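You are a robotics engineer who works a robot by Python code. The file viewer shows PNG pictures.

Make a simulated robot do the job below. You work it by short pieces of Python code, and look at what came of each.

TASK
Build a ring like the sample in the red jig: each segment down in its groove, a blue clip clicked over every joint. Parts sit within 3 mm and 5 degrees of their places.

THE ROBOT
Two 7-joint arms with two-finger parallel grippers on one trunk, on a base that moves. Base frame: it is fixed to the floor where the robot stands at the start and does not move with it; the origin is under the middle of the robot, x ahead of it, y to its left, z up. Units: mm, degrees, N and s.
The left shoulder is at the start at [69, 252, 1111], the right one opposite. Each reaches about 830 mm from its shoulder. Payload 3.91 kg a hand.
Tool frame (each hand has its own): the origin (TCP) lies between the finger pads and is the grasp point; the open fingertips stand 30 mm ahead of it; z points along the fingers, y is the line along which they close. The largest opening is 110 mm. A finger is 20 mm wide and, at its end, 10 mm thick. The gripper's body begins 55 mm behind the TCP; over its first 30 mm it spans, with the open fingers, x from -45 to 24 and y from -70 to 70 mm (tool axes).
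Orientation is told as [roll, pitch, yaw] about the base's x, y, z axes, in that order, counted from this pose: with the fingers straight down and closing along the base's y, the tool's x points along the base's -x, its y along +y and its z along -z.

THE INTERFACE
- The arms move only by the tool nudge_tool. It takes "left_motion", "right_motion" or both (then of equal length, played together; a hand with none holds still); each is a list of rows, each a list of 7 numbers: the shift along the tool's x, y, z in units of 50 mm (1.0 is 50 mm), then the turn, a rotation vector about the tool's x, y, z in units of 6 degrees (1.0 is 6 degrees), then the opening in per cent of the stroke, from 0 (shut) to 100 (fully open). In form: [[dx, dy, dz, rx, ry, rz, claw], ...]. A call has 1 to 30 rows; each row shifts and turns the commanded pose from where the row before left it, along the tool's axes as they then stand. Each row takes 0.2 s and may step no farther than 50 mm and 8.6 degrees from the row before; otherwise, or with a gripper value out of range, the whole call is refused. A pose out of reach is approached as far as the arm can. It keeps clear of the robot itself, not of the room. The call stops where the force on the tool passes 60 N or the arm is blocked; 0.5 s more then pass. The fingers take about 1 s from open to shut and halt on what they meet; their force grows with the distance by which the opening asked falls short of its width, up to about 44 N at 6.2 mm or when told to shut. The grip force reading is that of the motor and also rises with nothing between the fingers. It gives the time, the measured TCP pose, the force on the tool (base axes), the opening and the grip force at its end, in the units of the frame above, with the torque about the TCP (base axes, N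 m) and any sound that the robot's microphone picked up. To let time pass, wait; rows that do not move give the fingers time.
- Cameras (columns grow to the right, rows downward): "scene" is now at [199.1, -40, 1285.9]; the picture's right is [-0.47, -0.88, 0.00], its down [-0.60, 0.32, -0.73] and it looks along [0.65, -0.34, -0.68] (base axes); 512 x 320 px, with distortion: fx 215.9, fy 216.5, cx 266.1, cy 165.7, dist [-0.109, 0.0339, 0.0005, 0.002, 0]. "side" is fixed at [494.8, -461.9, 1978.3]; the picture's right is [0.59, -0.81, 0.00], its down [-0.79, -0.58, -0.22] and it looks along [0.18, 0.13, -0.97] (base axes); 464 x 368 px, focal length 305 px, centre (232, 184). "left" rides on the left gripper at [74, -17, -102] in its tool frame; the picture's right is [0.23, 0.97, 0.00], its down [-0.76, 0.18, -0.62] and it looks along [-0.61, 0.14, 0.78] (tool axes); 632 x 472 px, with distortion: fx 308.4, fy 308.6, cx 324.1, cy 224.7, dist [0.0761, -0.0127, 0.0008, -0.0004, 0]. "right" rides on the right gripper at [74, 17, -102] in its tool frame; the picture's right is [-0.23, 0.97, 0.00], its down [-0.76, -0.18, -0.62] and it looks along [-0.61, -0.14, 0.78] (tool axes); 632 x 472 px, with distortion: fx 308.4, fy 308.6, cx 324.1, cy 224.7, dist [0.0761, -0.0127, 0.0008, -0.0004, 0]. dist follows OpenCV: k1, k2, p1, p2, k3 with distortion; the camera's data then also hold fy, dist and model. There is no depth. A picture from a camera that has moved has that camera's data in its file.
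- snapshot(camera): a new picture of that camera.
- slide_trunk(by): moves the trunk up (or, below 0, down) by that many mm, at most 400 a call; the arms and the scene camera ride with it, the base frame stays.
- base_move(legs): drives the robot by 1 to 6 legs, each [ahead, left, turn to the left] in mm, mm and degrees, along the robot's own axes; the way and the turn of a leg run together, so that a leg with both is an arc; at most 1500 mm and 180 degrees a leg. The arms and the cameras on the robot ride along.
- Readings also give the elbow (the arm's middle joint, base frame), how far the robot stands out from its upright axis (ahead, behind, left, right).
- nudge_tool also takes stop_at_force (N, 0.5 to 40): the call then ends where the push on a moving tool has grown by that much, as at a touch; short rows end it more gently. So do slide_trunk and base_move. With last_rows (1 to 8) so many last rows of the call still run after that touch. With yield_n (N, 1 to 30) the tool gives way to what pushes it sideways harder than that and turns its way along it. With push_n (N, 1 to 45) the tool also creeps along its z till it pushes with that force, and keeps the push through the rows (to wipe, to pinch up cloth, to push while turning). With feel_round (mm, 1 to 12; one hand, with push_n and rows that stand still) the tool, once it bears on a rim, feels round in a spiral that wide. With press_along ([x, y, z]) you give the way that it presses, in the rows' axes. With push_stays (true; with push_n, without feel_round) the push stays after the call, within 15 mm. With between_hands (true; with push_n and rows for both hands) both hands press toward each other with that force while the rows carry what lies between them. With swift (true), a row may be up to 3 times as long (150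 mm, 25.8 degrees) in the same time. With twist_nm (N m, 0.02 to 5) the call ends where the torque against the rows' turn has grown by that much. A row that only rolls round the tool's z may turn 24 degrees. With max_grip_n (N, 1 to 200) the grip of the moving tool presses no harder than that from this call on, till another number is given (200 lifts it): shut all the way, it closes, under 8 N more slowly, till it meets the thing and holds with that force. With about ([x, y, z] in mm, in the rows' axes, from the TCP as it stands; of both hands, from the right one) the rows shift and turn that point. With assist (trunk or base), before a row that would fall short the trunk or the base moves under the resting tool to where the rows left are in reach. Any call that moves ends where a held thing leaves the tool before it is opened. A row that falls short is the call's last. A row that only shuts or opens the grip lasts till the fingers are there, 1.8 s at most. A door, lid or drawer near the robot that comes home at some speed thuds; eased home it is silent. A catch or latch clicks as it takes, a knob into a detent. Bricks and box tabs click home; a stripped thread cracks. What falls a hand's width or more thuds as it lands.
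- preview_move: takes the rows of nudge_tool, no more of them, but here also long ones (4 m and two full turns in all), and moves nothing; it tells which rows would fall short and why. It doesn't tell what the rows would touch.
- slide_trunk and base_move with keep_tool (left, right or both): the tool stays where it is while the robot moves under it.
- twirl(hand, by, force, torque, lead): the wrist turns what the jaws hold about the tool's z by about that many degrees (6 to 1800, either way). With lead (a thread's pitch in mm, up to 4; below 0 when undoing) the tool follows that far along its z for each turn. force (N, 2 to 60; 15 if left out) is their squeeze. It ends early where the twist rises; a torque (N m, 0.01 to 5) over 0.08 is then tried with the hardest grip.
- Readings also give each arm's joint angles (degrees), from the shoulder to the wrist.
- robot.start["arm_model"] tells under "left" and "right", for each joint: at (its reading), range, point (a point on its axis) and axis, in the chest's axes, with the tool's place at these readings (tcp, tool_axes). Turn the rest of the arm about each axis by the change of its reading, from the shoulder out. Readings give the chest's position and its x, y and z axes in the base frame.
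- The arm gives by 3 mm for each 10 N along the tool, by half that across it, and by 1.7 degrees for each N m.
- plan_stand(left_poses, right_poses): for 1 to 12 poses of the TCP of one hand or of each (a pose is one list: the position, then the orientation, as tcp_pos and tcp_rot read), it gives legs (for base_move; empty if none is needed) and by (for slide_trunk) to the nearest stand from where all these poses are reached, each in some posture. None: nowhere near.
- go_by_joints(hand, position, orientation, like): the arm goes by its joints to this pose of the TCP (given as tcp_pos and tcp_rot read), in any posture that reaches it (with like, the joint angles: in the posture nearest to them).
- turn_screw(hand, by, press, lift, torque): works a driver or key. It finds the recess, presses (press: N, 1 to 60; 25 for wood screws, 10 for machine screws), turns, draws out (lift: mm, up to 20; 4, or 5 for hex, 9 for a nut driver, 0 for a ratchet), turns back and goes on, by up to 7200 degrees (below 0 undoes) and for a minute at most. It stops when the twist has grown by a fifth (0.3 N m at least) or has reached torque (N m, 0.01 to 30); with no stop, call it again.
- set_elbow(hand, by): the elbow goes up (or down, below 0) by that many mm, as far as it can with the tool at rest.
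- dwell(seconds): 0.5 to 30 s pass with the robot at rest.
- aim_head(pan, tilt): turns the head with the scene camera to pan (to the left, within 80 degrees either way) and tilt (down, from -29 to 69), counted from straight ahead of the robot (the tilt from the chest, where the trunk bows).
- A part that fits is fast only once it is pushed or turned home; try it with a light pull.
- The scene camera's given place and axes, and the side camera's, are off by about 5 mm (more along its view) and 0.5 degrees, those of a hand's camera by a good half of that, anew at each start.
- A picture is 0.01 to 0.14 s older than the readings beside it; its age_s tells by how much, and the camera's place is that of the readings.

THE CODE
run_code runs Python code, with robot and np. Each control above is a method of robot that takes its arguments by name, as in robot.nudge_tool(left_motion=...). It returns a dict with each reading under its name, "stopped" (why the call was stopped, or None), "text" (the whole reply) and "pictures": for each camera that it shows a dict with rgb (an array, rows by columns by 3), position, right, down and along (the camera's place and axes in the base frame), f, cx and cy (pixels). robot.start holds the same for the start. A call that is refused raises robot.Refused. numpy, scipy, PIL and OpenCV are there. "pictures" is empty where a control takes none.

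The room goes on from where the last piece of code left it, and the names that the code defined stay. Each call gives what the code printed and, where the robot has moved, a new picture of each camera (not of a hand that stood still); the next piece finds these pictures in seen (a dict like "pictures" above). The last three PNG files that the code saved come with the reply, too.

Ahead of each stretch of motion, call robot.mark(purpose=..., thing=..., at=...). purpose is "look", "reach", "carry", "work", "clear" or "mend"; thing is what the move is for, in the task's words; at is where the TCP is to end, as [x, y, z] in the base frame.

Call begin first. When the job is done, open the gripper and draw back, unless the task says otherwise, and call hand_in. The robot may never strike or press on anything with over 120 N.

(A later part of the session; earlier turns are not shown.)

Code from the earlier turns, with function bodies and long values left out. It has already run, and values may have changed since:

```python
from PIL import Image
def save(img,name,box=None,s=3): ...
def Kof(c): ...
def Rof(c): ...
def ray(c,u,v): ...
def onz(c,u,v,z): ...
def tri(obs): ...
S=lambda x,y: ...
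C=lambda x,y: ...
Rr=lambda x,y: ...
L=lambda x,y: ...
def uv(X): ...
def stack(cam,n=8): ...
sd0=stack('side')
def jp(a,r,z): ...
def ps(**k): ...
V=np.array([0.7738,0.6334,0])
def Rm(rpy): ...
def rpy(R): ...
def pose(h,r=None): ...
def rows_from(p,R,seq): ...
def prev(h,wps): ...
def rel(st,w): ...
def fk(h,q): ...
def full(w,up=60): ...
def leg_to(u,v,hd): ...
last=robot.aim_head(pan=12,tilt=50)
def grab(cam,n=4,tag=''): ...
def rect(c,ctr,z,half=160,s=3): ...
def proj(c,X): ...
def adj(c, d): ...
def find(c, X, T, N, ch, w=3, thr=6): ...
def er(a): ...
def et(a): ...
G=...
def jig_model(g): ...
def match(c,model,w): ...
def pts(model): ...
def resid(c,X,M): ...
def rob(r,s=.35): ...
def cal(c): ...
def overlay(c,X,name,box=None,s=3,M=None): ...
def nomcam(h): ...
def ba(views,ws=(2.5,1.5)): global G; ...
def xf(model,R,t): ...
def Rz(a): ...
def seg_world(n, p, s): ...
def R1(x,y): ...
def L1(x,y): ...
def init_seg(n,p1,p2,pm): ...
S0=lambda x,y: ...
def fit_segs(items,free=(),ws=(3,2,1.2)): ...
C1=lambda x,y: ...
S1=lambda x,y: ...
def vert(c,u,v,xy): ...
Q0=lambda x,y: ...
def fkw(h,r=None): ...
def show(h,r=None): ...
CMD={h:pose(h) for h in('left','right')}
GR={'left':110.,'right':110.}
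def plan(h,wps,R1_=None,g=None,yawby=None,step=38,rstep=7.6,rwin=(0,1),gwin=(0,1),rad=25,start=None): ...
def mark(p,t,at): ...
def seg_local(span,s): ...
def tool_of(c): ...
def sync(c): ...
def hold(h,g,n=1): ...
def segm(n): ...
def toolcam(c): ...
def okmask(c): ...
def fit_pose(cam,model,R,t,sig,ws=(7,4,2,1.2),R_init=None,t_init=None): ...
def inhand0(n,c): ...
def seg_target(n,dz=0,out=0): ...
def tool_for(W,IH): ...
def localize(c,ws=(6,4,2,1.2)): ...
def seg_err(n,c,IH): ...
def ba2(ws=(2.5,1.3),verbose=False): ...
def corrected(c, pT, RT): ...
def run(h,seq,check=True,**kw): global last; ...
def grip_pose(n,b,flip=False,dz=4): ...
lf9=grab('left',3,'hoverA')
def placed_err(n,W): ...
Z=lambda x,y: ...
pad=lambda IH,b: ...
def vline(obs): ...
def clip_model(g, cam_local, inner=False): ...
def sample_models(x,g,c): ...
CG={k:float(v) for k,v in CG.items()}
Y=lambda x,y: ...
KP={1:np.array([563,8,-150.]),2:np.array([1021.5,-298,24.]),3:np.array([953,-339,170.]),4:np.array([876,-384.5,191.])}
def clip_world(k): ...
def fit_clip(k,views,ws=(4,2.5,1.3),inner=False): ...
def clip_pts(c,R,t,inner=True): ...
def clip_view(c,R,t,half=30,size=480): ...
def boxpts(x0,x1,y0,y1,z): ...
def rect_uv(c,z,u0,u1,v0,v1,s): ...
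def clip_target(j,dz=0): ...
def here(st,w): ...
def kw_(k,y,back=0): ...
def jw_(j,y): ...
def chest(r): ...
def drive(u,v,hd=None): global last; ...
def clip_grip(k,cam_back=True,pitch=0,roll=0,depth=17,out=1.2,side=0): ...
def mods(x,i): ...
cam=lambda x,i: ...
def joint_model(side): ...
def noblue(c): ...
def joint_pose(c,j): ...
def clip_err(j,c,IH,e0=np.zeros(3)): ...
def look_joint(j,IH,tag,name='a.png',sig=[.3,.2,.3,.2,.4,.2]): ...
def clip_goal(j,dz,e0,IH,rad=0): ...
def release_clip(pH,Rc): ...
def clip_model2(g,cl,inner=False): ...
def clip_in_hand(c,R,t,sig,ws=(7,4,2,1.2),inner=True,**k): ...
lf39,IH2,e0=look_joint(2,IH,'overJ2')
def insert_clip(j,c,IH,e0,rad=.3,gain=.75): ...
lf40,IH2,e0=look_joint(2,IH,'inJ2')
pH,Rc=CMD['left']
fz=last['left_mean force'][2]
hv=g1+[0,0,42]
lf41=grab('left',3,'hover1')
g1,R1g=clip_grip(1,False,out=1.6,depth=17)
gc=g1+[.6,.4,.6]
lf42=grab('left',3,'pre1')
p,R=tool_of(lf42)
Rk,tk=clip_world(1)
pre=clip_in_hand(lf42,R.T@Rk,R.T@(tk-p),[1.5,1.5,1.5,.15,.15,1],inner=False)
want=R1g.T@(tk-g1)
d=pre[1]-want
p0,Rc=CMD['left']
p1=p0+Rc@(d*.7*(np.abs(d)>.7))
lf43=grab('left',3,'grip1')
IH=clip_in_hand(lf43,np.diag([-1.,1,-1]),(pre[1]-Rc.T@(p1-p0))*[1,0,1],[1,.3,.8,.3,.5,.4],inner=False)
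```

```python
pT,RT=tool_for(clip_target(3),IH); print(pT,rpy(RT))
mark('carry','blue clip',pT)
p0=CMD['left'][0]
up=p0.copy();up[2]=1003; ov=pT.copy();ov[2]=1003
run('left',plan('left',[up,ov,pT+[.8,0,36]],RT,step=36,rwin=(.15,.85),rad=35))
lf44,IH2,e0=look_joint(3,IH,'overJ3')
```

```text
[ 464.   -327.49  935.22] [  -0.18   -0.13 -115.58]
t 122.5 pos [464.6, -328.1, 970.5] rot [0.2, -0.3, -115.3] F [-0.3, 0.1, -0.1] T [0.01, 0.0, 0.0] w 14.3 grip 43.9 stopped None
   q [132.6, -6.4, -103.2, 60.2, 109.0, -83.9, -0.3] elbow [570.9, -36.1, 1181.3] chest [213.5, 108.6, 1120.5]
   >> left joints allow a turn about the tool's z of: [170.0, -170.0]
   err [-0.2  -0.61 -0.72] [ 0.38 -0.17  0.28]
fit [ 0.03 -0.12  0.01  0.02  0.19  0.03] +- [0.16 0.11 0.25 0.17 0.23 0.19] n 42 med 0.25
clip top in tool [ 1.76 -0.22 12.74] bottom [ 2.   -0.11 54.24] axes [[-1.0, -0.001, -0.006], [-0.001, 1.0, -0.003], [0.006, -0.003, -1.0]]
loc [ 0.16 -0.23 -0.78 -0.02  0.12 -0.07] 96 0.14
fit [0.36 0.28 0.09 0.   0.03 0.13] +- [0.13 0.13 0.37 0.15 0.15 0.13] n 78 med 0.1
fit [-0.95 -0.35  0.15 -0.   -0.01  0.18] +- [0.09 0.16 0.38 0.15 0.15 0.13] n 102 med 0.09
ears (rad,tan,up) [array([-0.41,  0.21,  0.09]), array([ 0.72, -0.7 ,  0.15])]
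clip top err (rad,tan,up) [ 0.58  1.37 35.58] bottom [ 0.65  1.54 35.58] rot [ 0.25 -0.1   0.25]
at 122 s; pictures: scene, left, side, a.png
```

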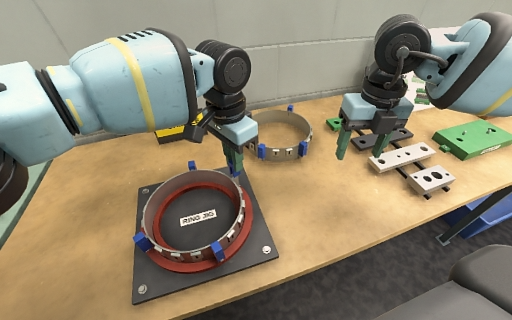

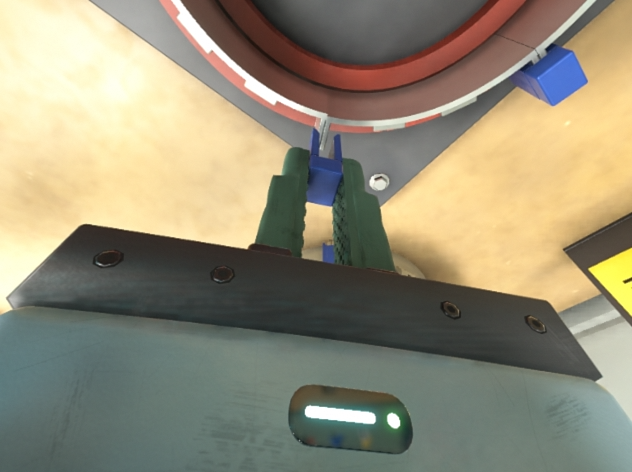

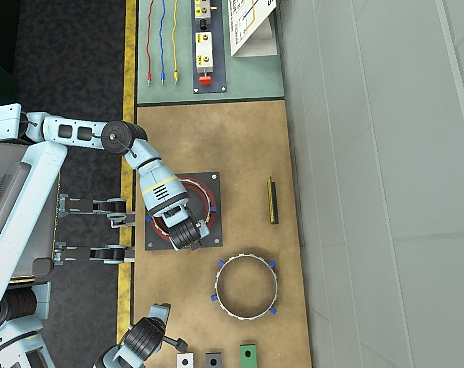

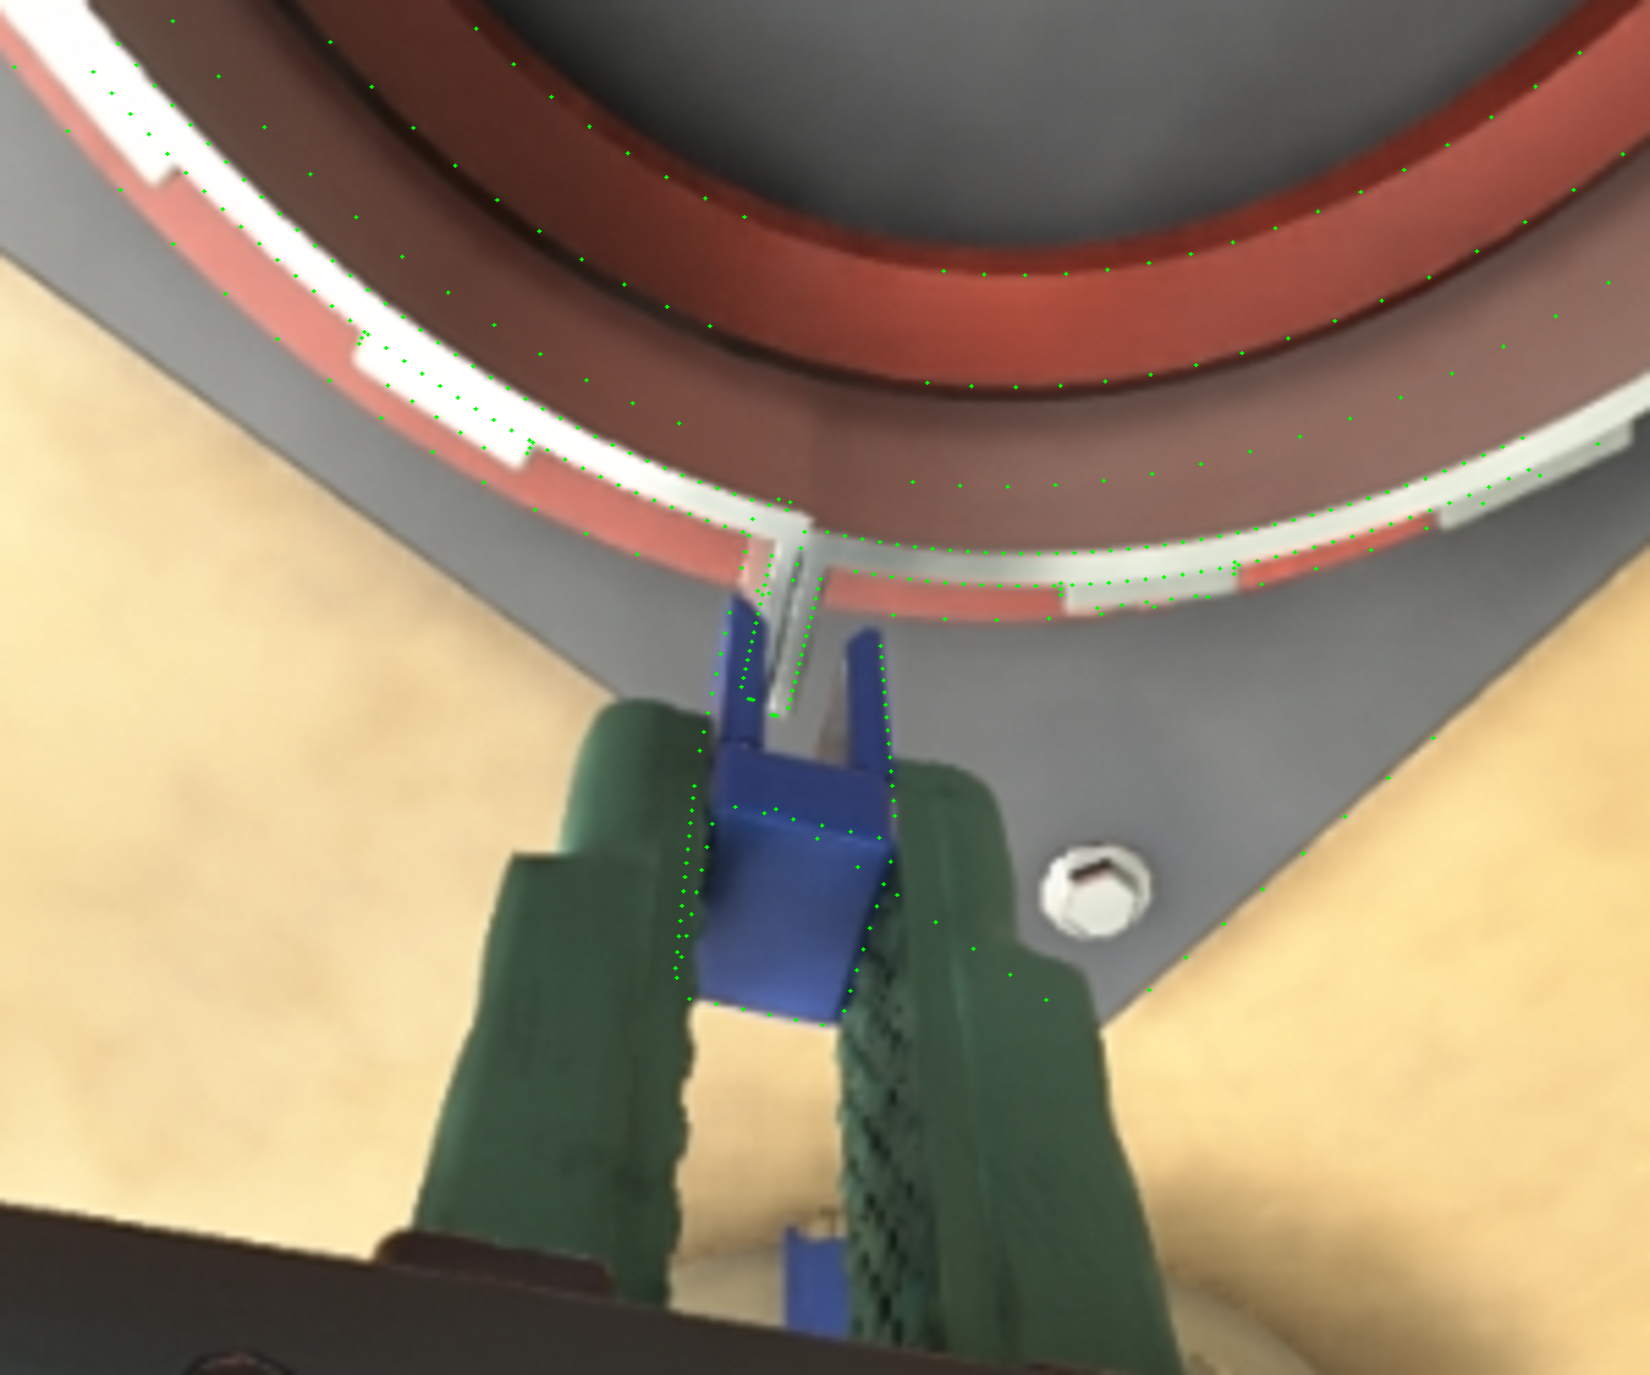

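```python
pH,Rc=insert_clip(3,lf44,IH,e0,rad=.7,gain=.8)
lf45,IH2,e0=look_joint(3,IH,'inJ3')
```

```text
[ -1.09   0.38 -35.72]
t 125.1 pos [462.6, -326.8, 935.3] rot [-0.1, -0.1, -115.5] F [1.1, 1.1, 6.6] T [0.07, 0.01, 0.01] w 14.3 grip 44.4 stopped None
   q [129.0, -6.5, -104.3, 60.8, 106.5, -81.7, 0.4] elbow [569.2, -40.1, 1160.3] chest [213.3, 109.0, 1120.6]
   >> left joints allow a turn about the tool's z of: [170.0, -170.0]
   >> heard: snap
   err [-1.11  0.31  3.59] [ 0.21 -0.11  0.22]
fit [-0.04 -0.04  0.02  0.01  0.05  0.01] +- [0.17 0.16 0.25 0.2  0.37 0.2 ] n 13 med 0.16
clip top in tool [ 1.69 -0.14 12.75] bottom [ 1.82 -0.02 54.25] axes [[-1.0, -0.001, -0.003], [-0.001, 1.0, -0.003], [0.003, -0.003, -1.0]]
loc [-0.18 -1.55 -0.88  0.01  0.08 -0.11] 76 0.16
fit [-0.79  0.06  0.15 -0.01  0.01 -0.3 ] +- [0.17 0.15 0.38 0.15 0.15 0.13] n 73 med 0.1
fit [-0.7   0.16 -0.09  0.01  0.   -0.03] +- [0.16 0.22 0.38 0.15 0.15 0.14] n 78 med 0.09
ears (rad,tan,up) [array([ 0.29, -0.74,  0.15]), array([ 0.16, -0.7 , -0.09])]
clip top err (rad,tan,up) [-0.11 -0.26  0.1 ] bottom [-0.19 -0.2   0.1 ] rot [0.08 0.12 0.24]
at 125 s; pictures: scene, left, side, a.png
```

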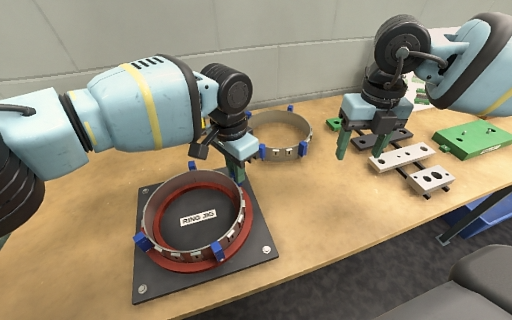

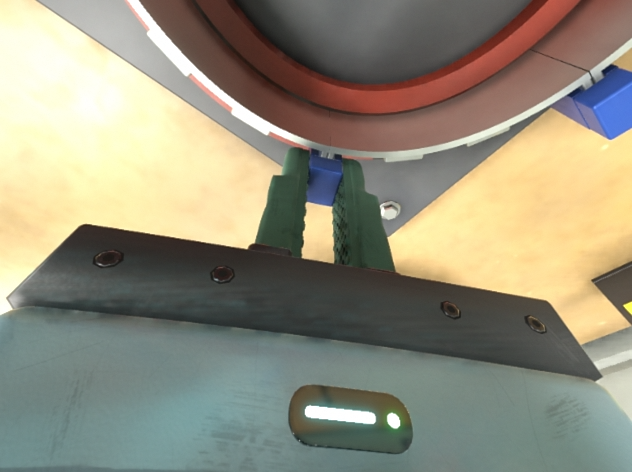

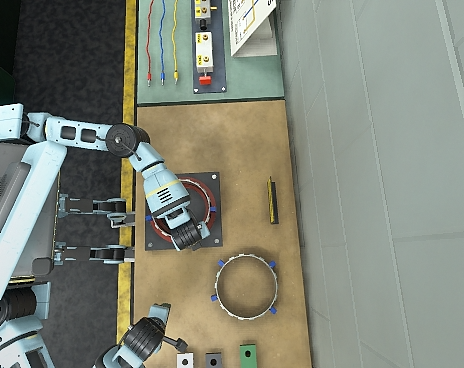

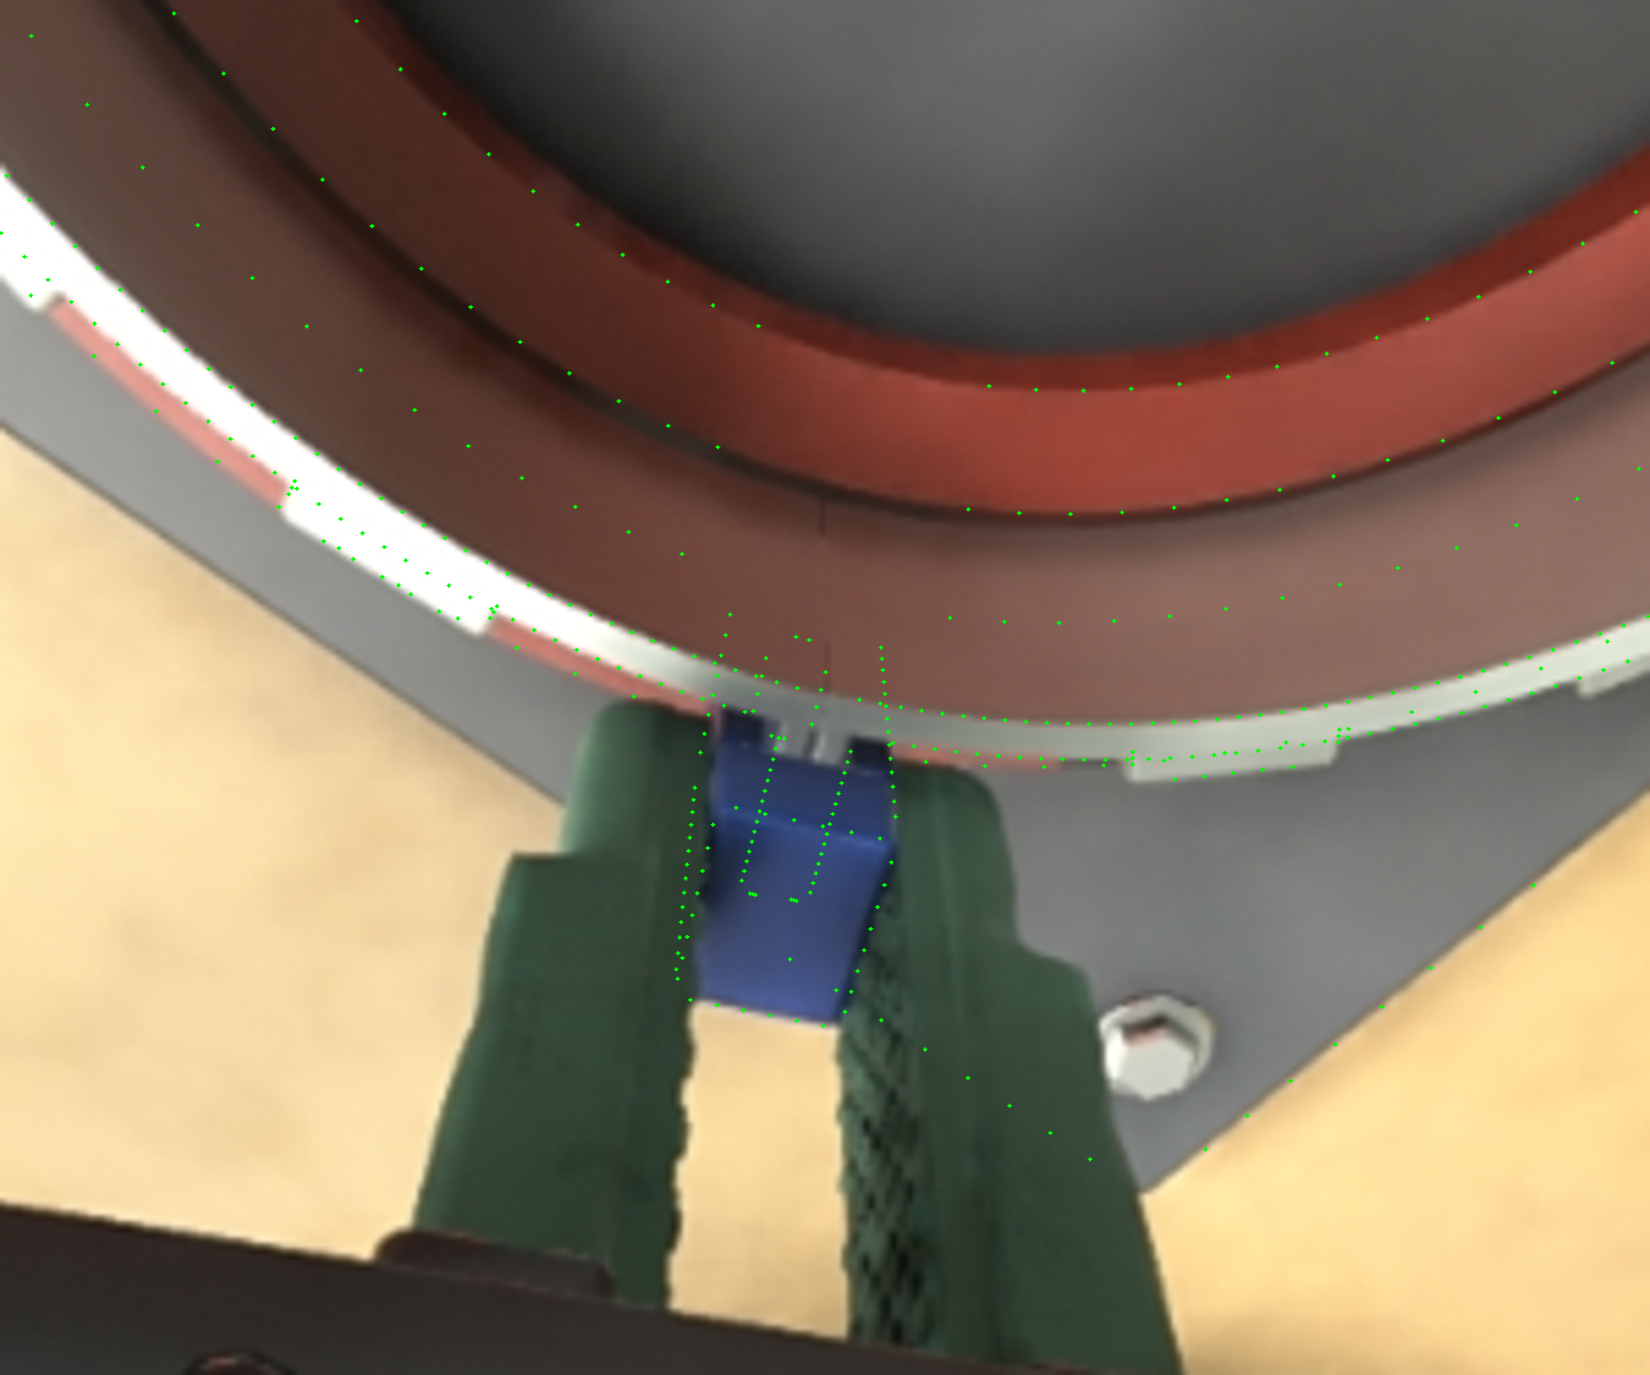

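```python
pH=pH+[0,0,-.8]
run('left',[(pH,Rc,0)]+[(pH+[0,0,2.3],Rc,0)]*3)
fz=last['left_mean force'][2]; assert fz<-1.5,fz
end=np.array([G['cx'],G['cy'],1110])-80*er(-115.6)[0]
mark('clear','blue clip',end)
sq=[(pH+[0,0,-1.2],Rc,0),(pH,Rc,0),(pH,Rc,27)]; GR['left']=27
sq+=plan('left',[pH+[0,0,65],end],Rc,g=110,gwin=(.25,.9),start=(pH,Rc),rad=35,step=30)
run('left',sq)
lfF=grab('left',4,'final'); scF=grab('scene',4,'final'); sdF=grab('side',4,'final')
c=dict(lfF); noblue(c); localize(c); lfF['d']=c['d']; X=[]
for n in 'ABCD':
    Wn=fit_pose(cal(c),segm(n),*seg_target(n),[2,2,2,1,1,1],ws=(3,2,1.2)); placed_err(n,Wn)
cc=cal(lfF); cc['ok']=okmask(lfF)
for j in(1,2,3,4):
    R,t=clip_target(j); print('clip',j); R2,t2=fit_pose(cc,clip_model(CG,R.T@(cc['position']-t),True),R,t,[2,2,2,2,2,3],ws=(3,2,1.2)); X.append(clip_pts(cc,R,t))
overlay(cc,np.vstack(X),'a.png',(130,0,530,280),4.5)
save(scF['rgb'],'b.png',(90,80,340,320),5)
Image.fromarray(np.hstack([np.array(Image.fromarray(s['rgb']).crop((120,0,320,368)).resize((700,1288),Image.BICUBIC)) for s in(sd0,sdF)])).save('c.png')
```

```text
t 126.0 pos [462.9, -326.8, 935.8] rot [-0.3, -0.1, -115.4] F [1.4, 0.7, -3.6] T [-0.03, 0.15, 0.0] w 14.3 grip 43.5 stopped None
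   q [129.0, -6.2, -104.0, 61.0, 106.5, -81.8, 0.5] elbow [570.3, -38.8, 1161.4] chest [213.5, 108.4, 1120.4]
   >> left_mean force: [1.09, 0.37, -3.55]
   >> right_mean force: [0.34, 0.08, -0.03]
   >> left joints allow a turn about the tool's z of: [170.0, -170.0]
   err [-0.81  0.31 -1.21] [ 0.01 -0.11  0.32]
t 129.5 pos [546.2, -148.8, 1110.4] rot [-0.1, -0.3, -115.4] F [-0.6, 0.2, -0.5] T [0.0, 0.01, -0.04] w 110.1 grip 0.1 stopped None
   q [148.8, 27.8, -95.8, 99.3, 117.6, -93.8, 6.8] elbow [687.0, 122.9, 1264.5] chest [211.9, 109.3, 1121.8]
   >> left joints allow a turn about the tool's z of: [180.0, -170.0]
   err [-2.72  1.2   0.4 ] [ 0.21 -0.31  0.32]
loc [ 0.63 -0.68  0.09 -0.01  0.13 -0.01] 375 0.11
fit [-0.32  0.22 -0.03 -0.15  0.08  0.2 ] +- [0.73 1.25 1.51 0.86 0.84 0.63] n 80 med 0.17
A mid err (out,tan,up) [-0.24 -0.3  -0.03] rot [-0.09 -0.14  0.2 ]
  top at -30.0 rad 0.12 tan -0.33 up 0.02
  top at 0 rad -0.24 tan -0.30 up -0.03
  top at 30.0 rad -0.54 tan -0.09 up -0.14
fit [-0.61 -0.39  0.77  0.42 -0.26 -0.39] +- [0.18 0.47 1.18 0.42 0.67 0.09] n 193 med 0.13
B mid err (out,tan,up) [-0.64 -0.35  0.77] rot [ 0.4  -0.29 -0.39]
  top at -60.0 rad -0.62 tan -1.07 up -0.11
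  top at 0 rad -0.64 tan -0.35 up 0.77
  top at 60.0 rad -0.02 tan 0.03 up 1.13
fit [ 0.18 -0.18  1.41  0.75 -0.09  0.35] +- [0.32 0.22 1.37 0.87 0.74 0.16] n 130 med 0.21
C mid err (out,tan,up) [-0.22 -0.12  1.41] rot [-0.28 -0.71  0.35]
  top at -40.0 rad 0.31 tan -0.09 up 1.45
  top at 0 rad -0.22 tan -0.12 up 1.42
  top at 40.0 rad -0.64 tan 0.19 up 0.81
fit [-0.07 -0.02  0.47 -0.08  0.47 -0.15] +- [0.7  0.69 1.36 0.62 0.59 0.31] n 149 med 0.21
D mid err (out,tan,up) [0.08 0.   0.47] rot [-0.04 -0.48 -0.15]
  top at -50.0 rad -0.15 tan -0.03 up 0.22
  top at 0 rad 0.08 tan 0.00 up 0.47
  top at 50.0 rad 0.25 tan -0.15 up 0.12
clip 1
fit [-0.26 -0.31 -0.42 -1.1  -0.74 -0.63] +- [0.15 0.26 1.69 0.8  0.38 0.89] n 62 med 0.16
clip 2
fit [-0.69 -0.24 -0.43 -0.1  -0.82 -0.86] +- [0.76 0.44 1.58 0.44 0.55 1.31] n 49 med 0.13
clip 3
fit [-1.11  0.28  0.03  0.45  0.05 -0.29] +- [0.52 1.26 1.46 1.36 1.   1.31] n 41 med 0.06
clip 4
fit [-1.53 -0.57 -0.41 -0.3  -0.56 -1.08] +- [0.22 1.23 1.48 1.44 0.69 1.62] n 49 med 0.12
at 129 s; pictures: scene, left, side, a.png, b.png, c.png
```

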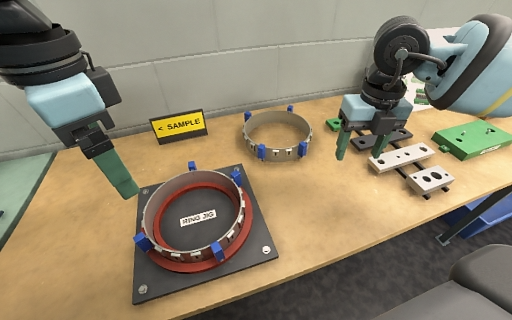

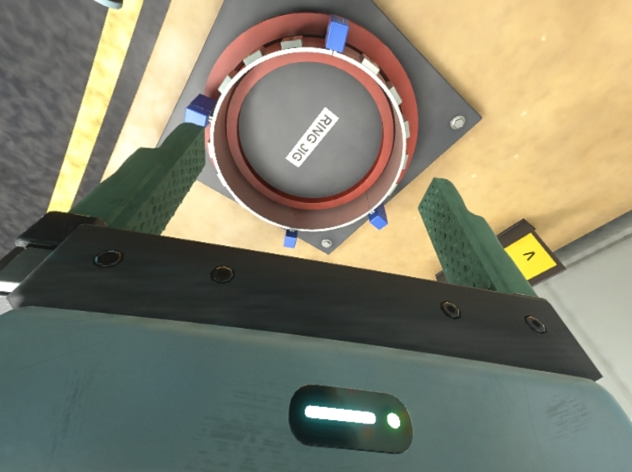

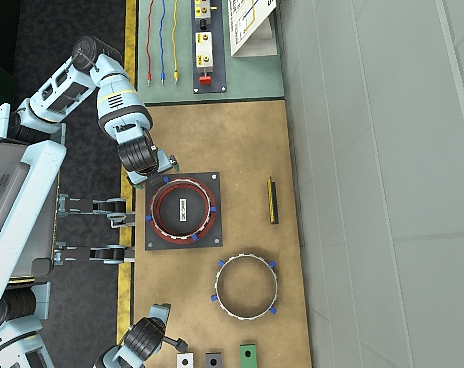

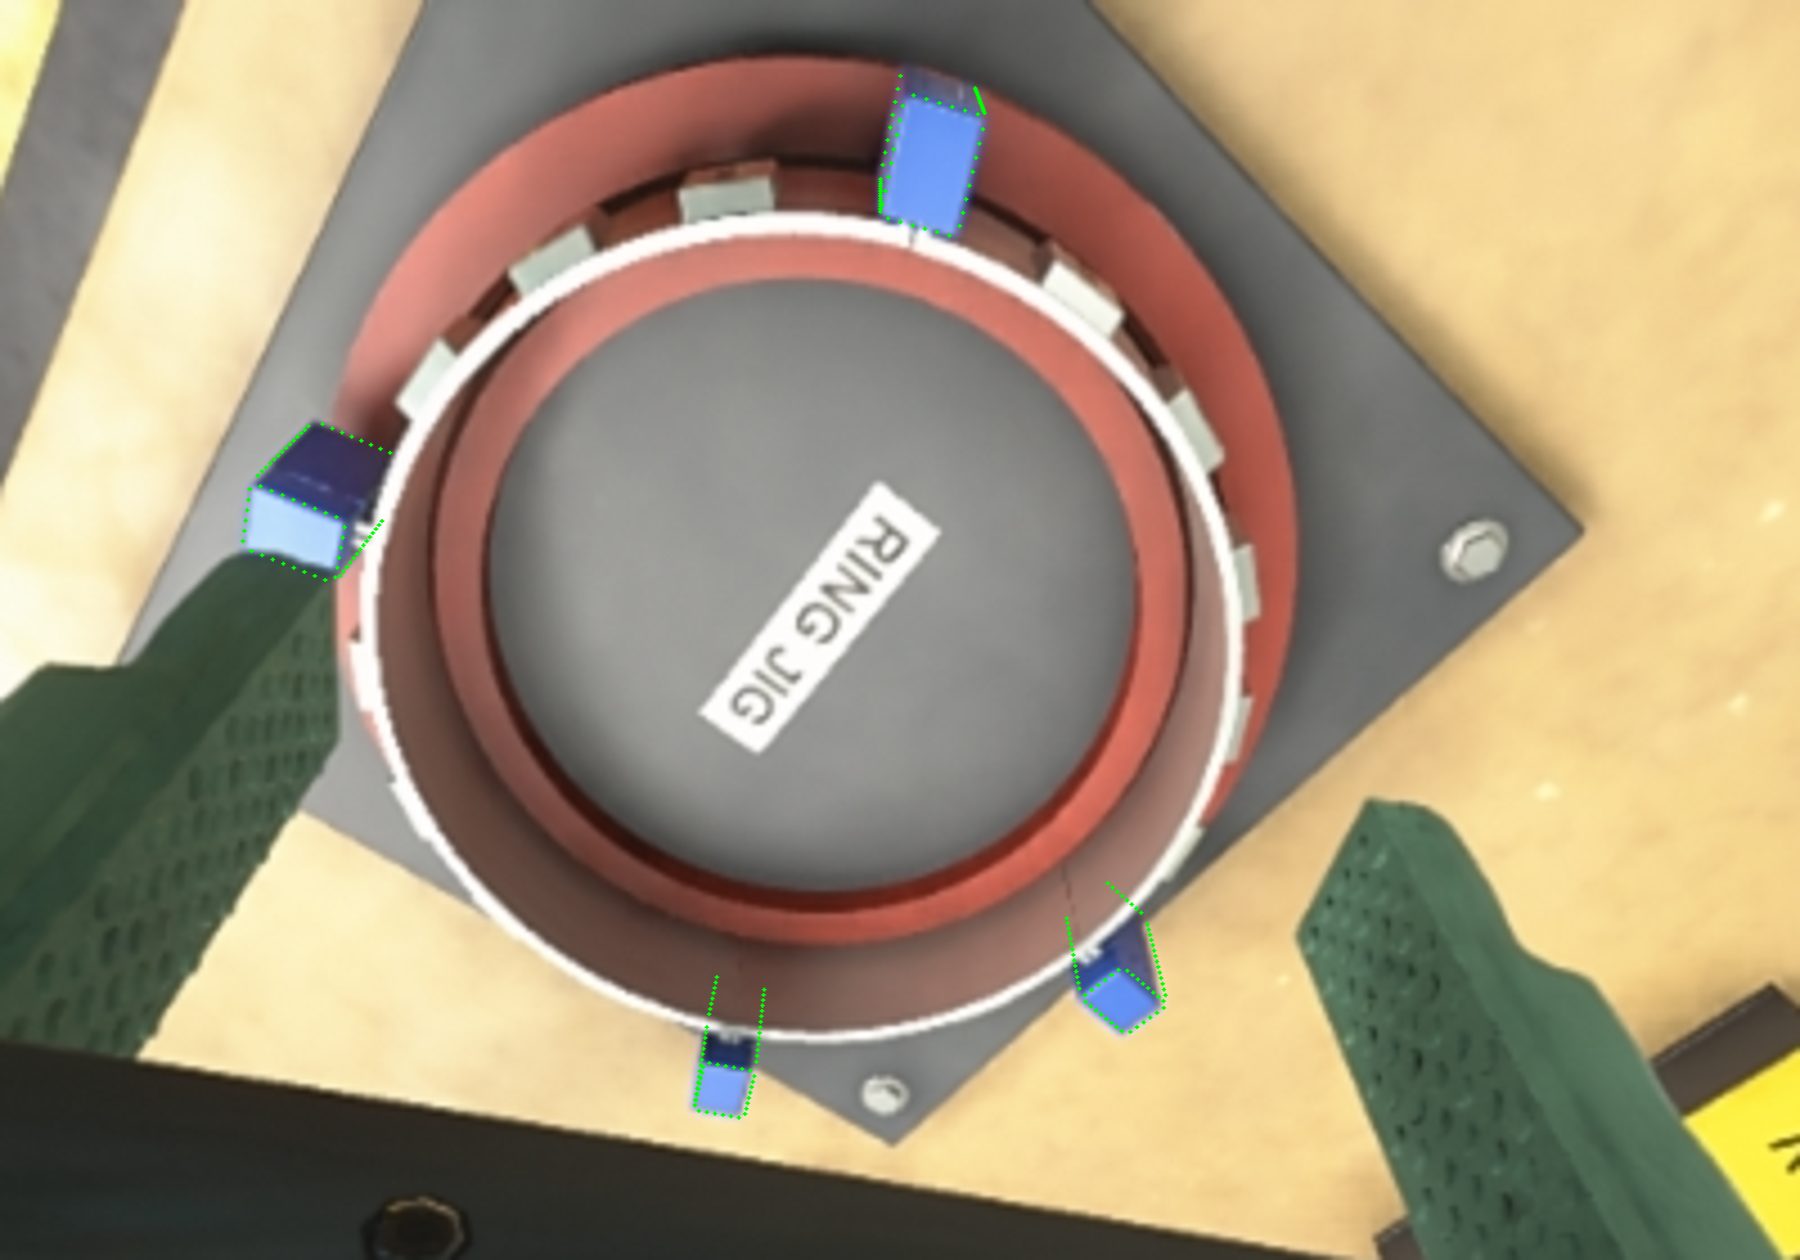

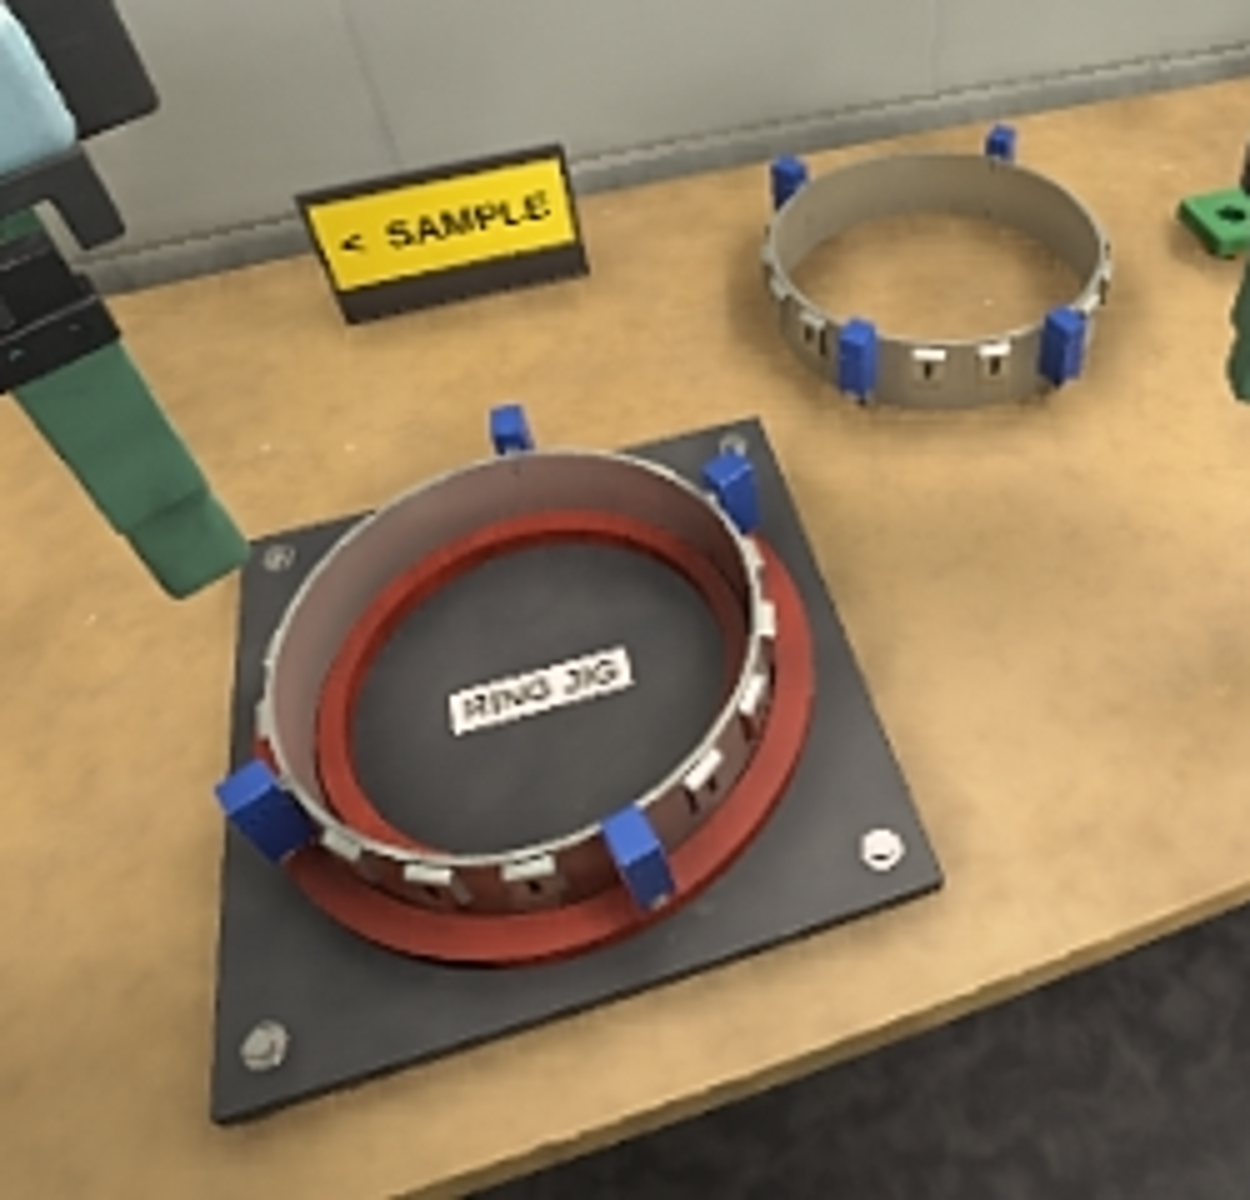

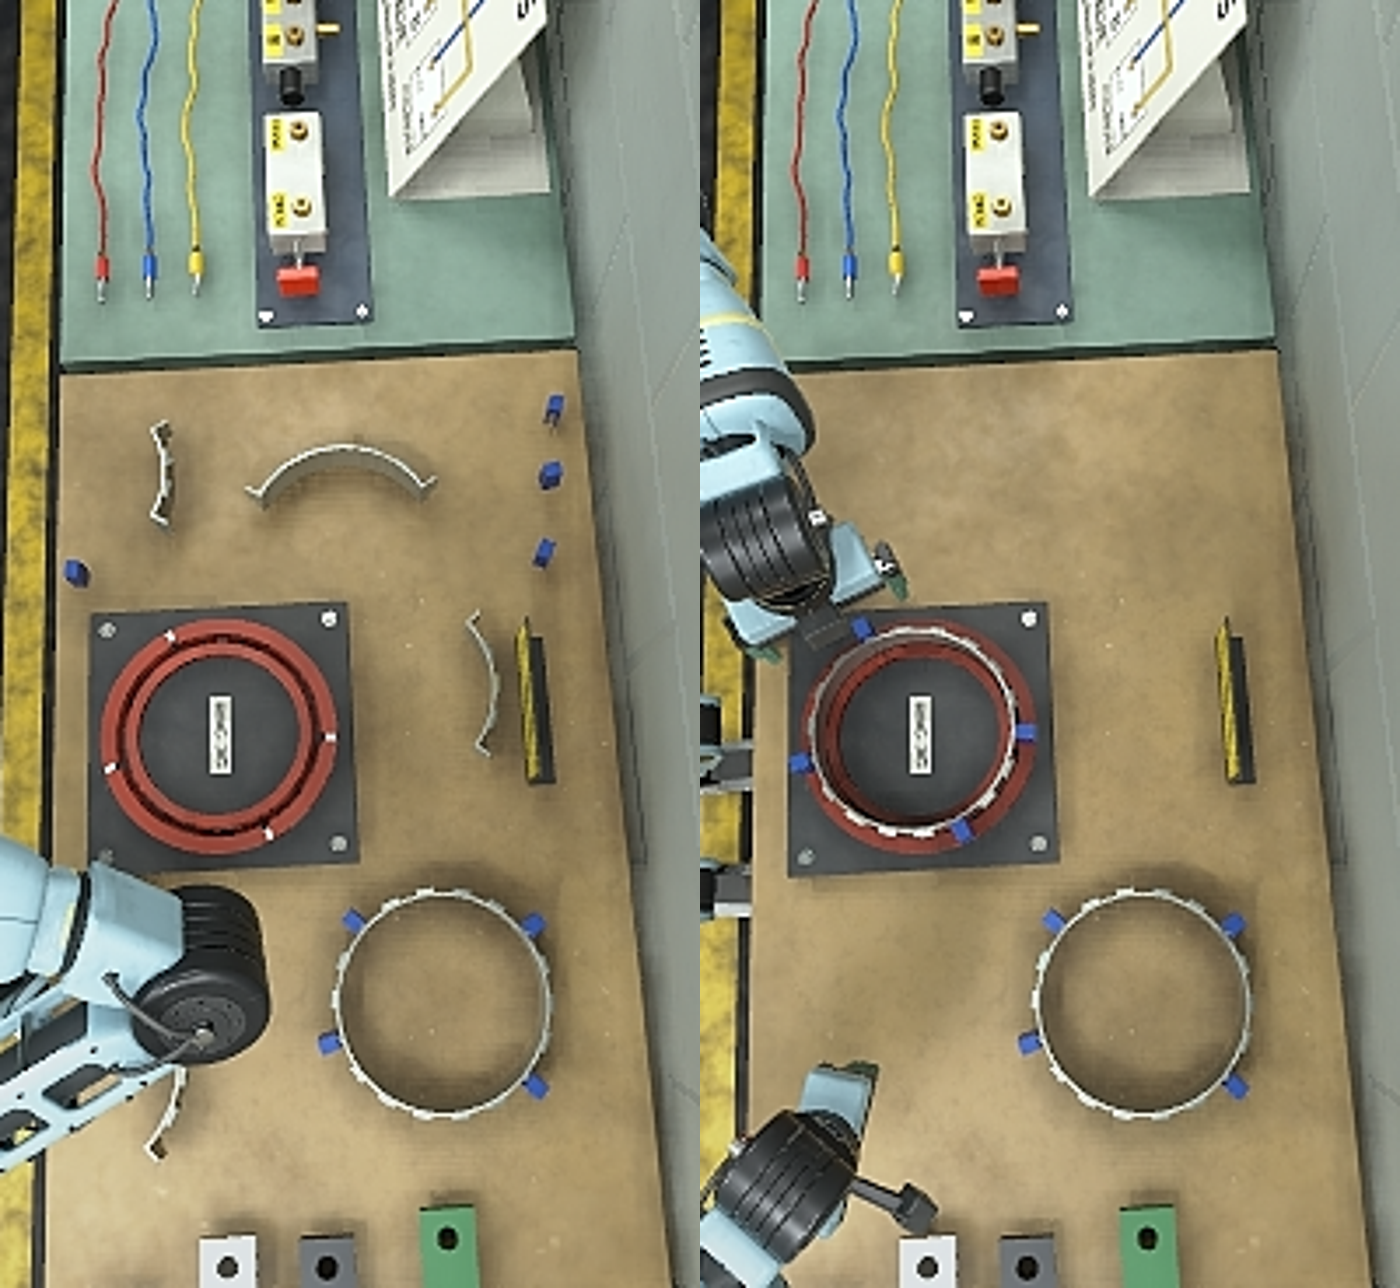

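Request:
hand_in()

```text
Handed in.
```

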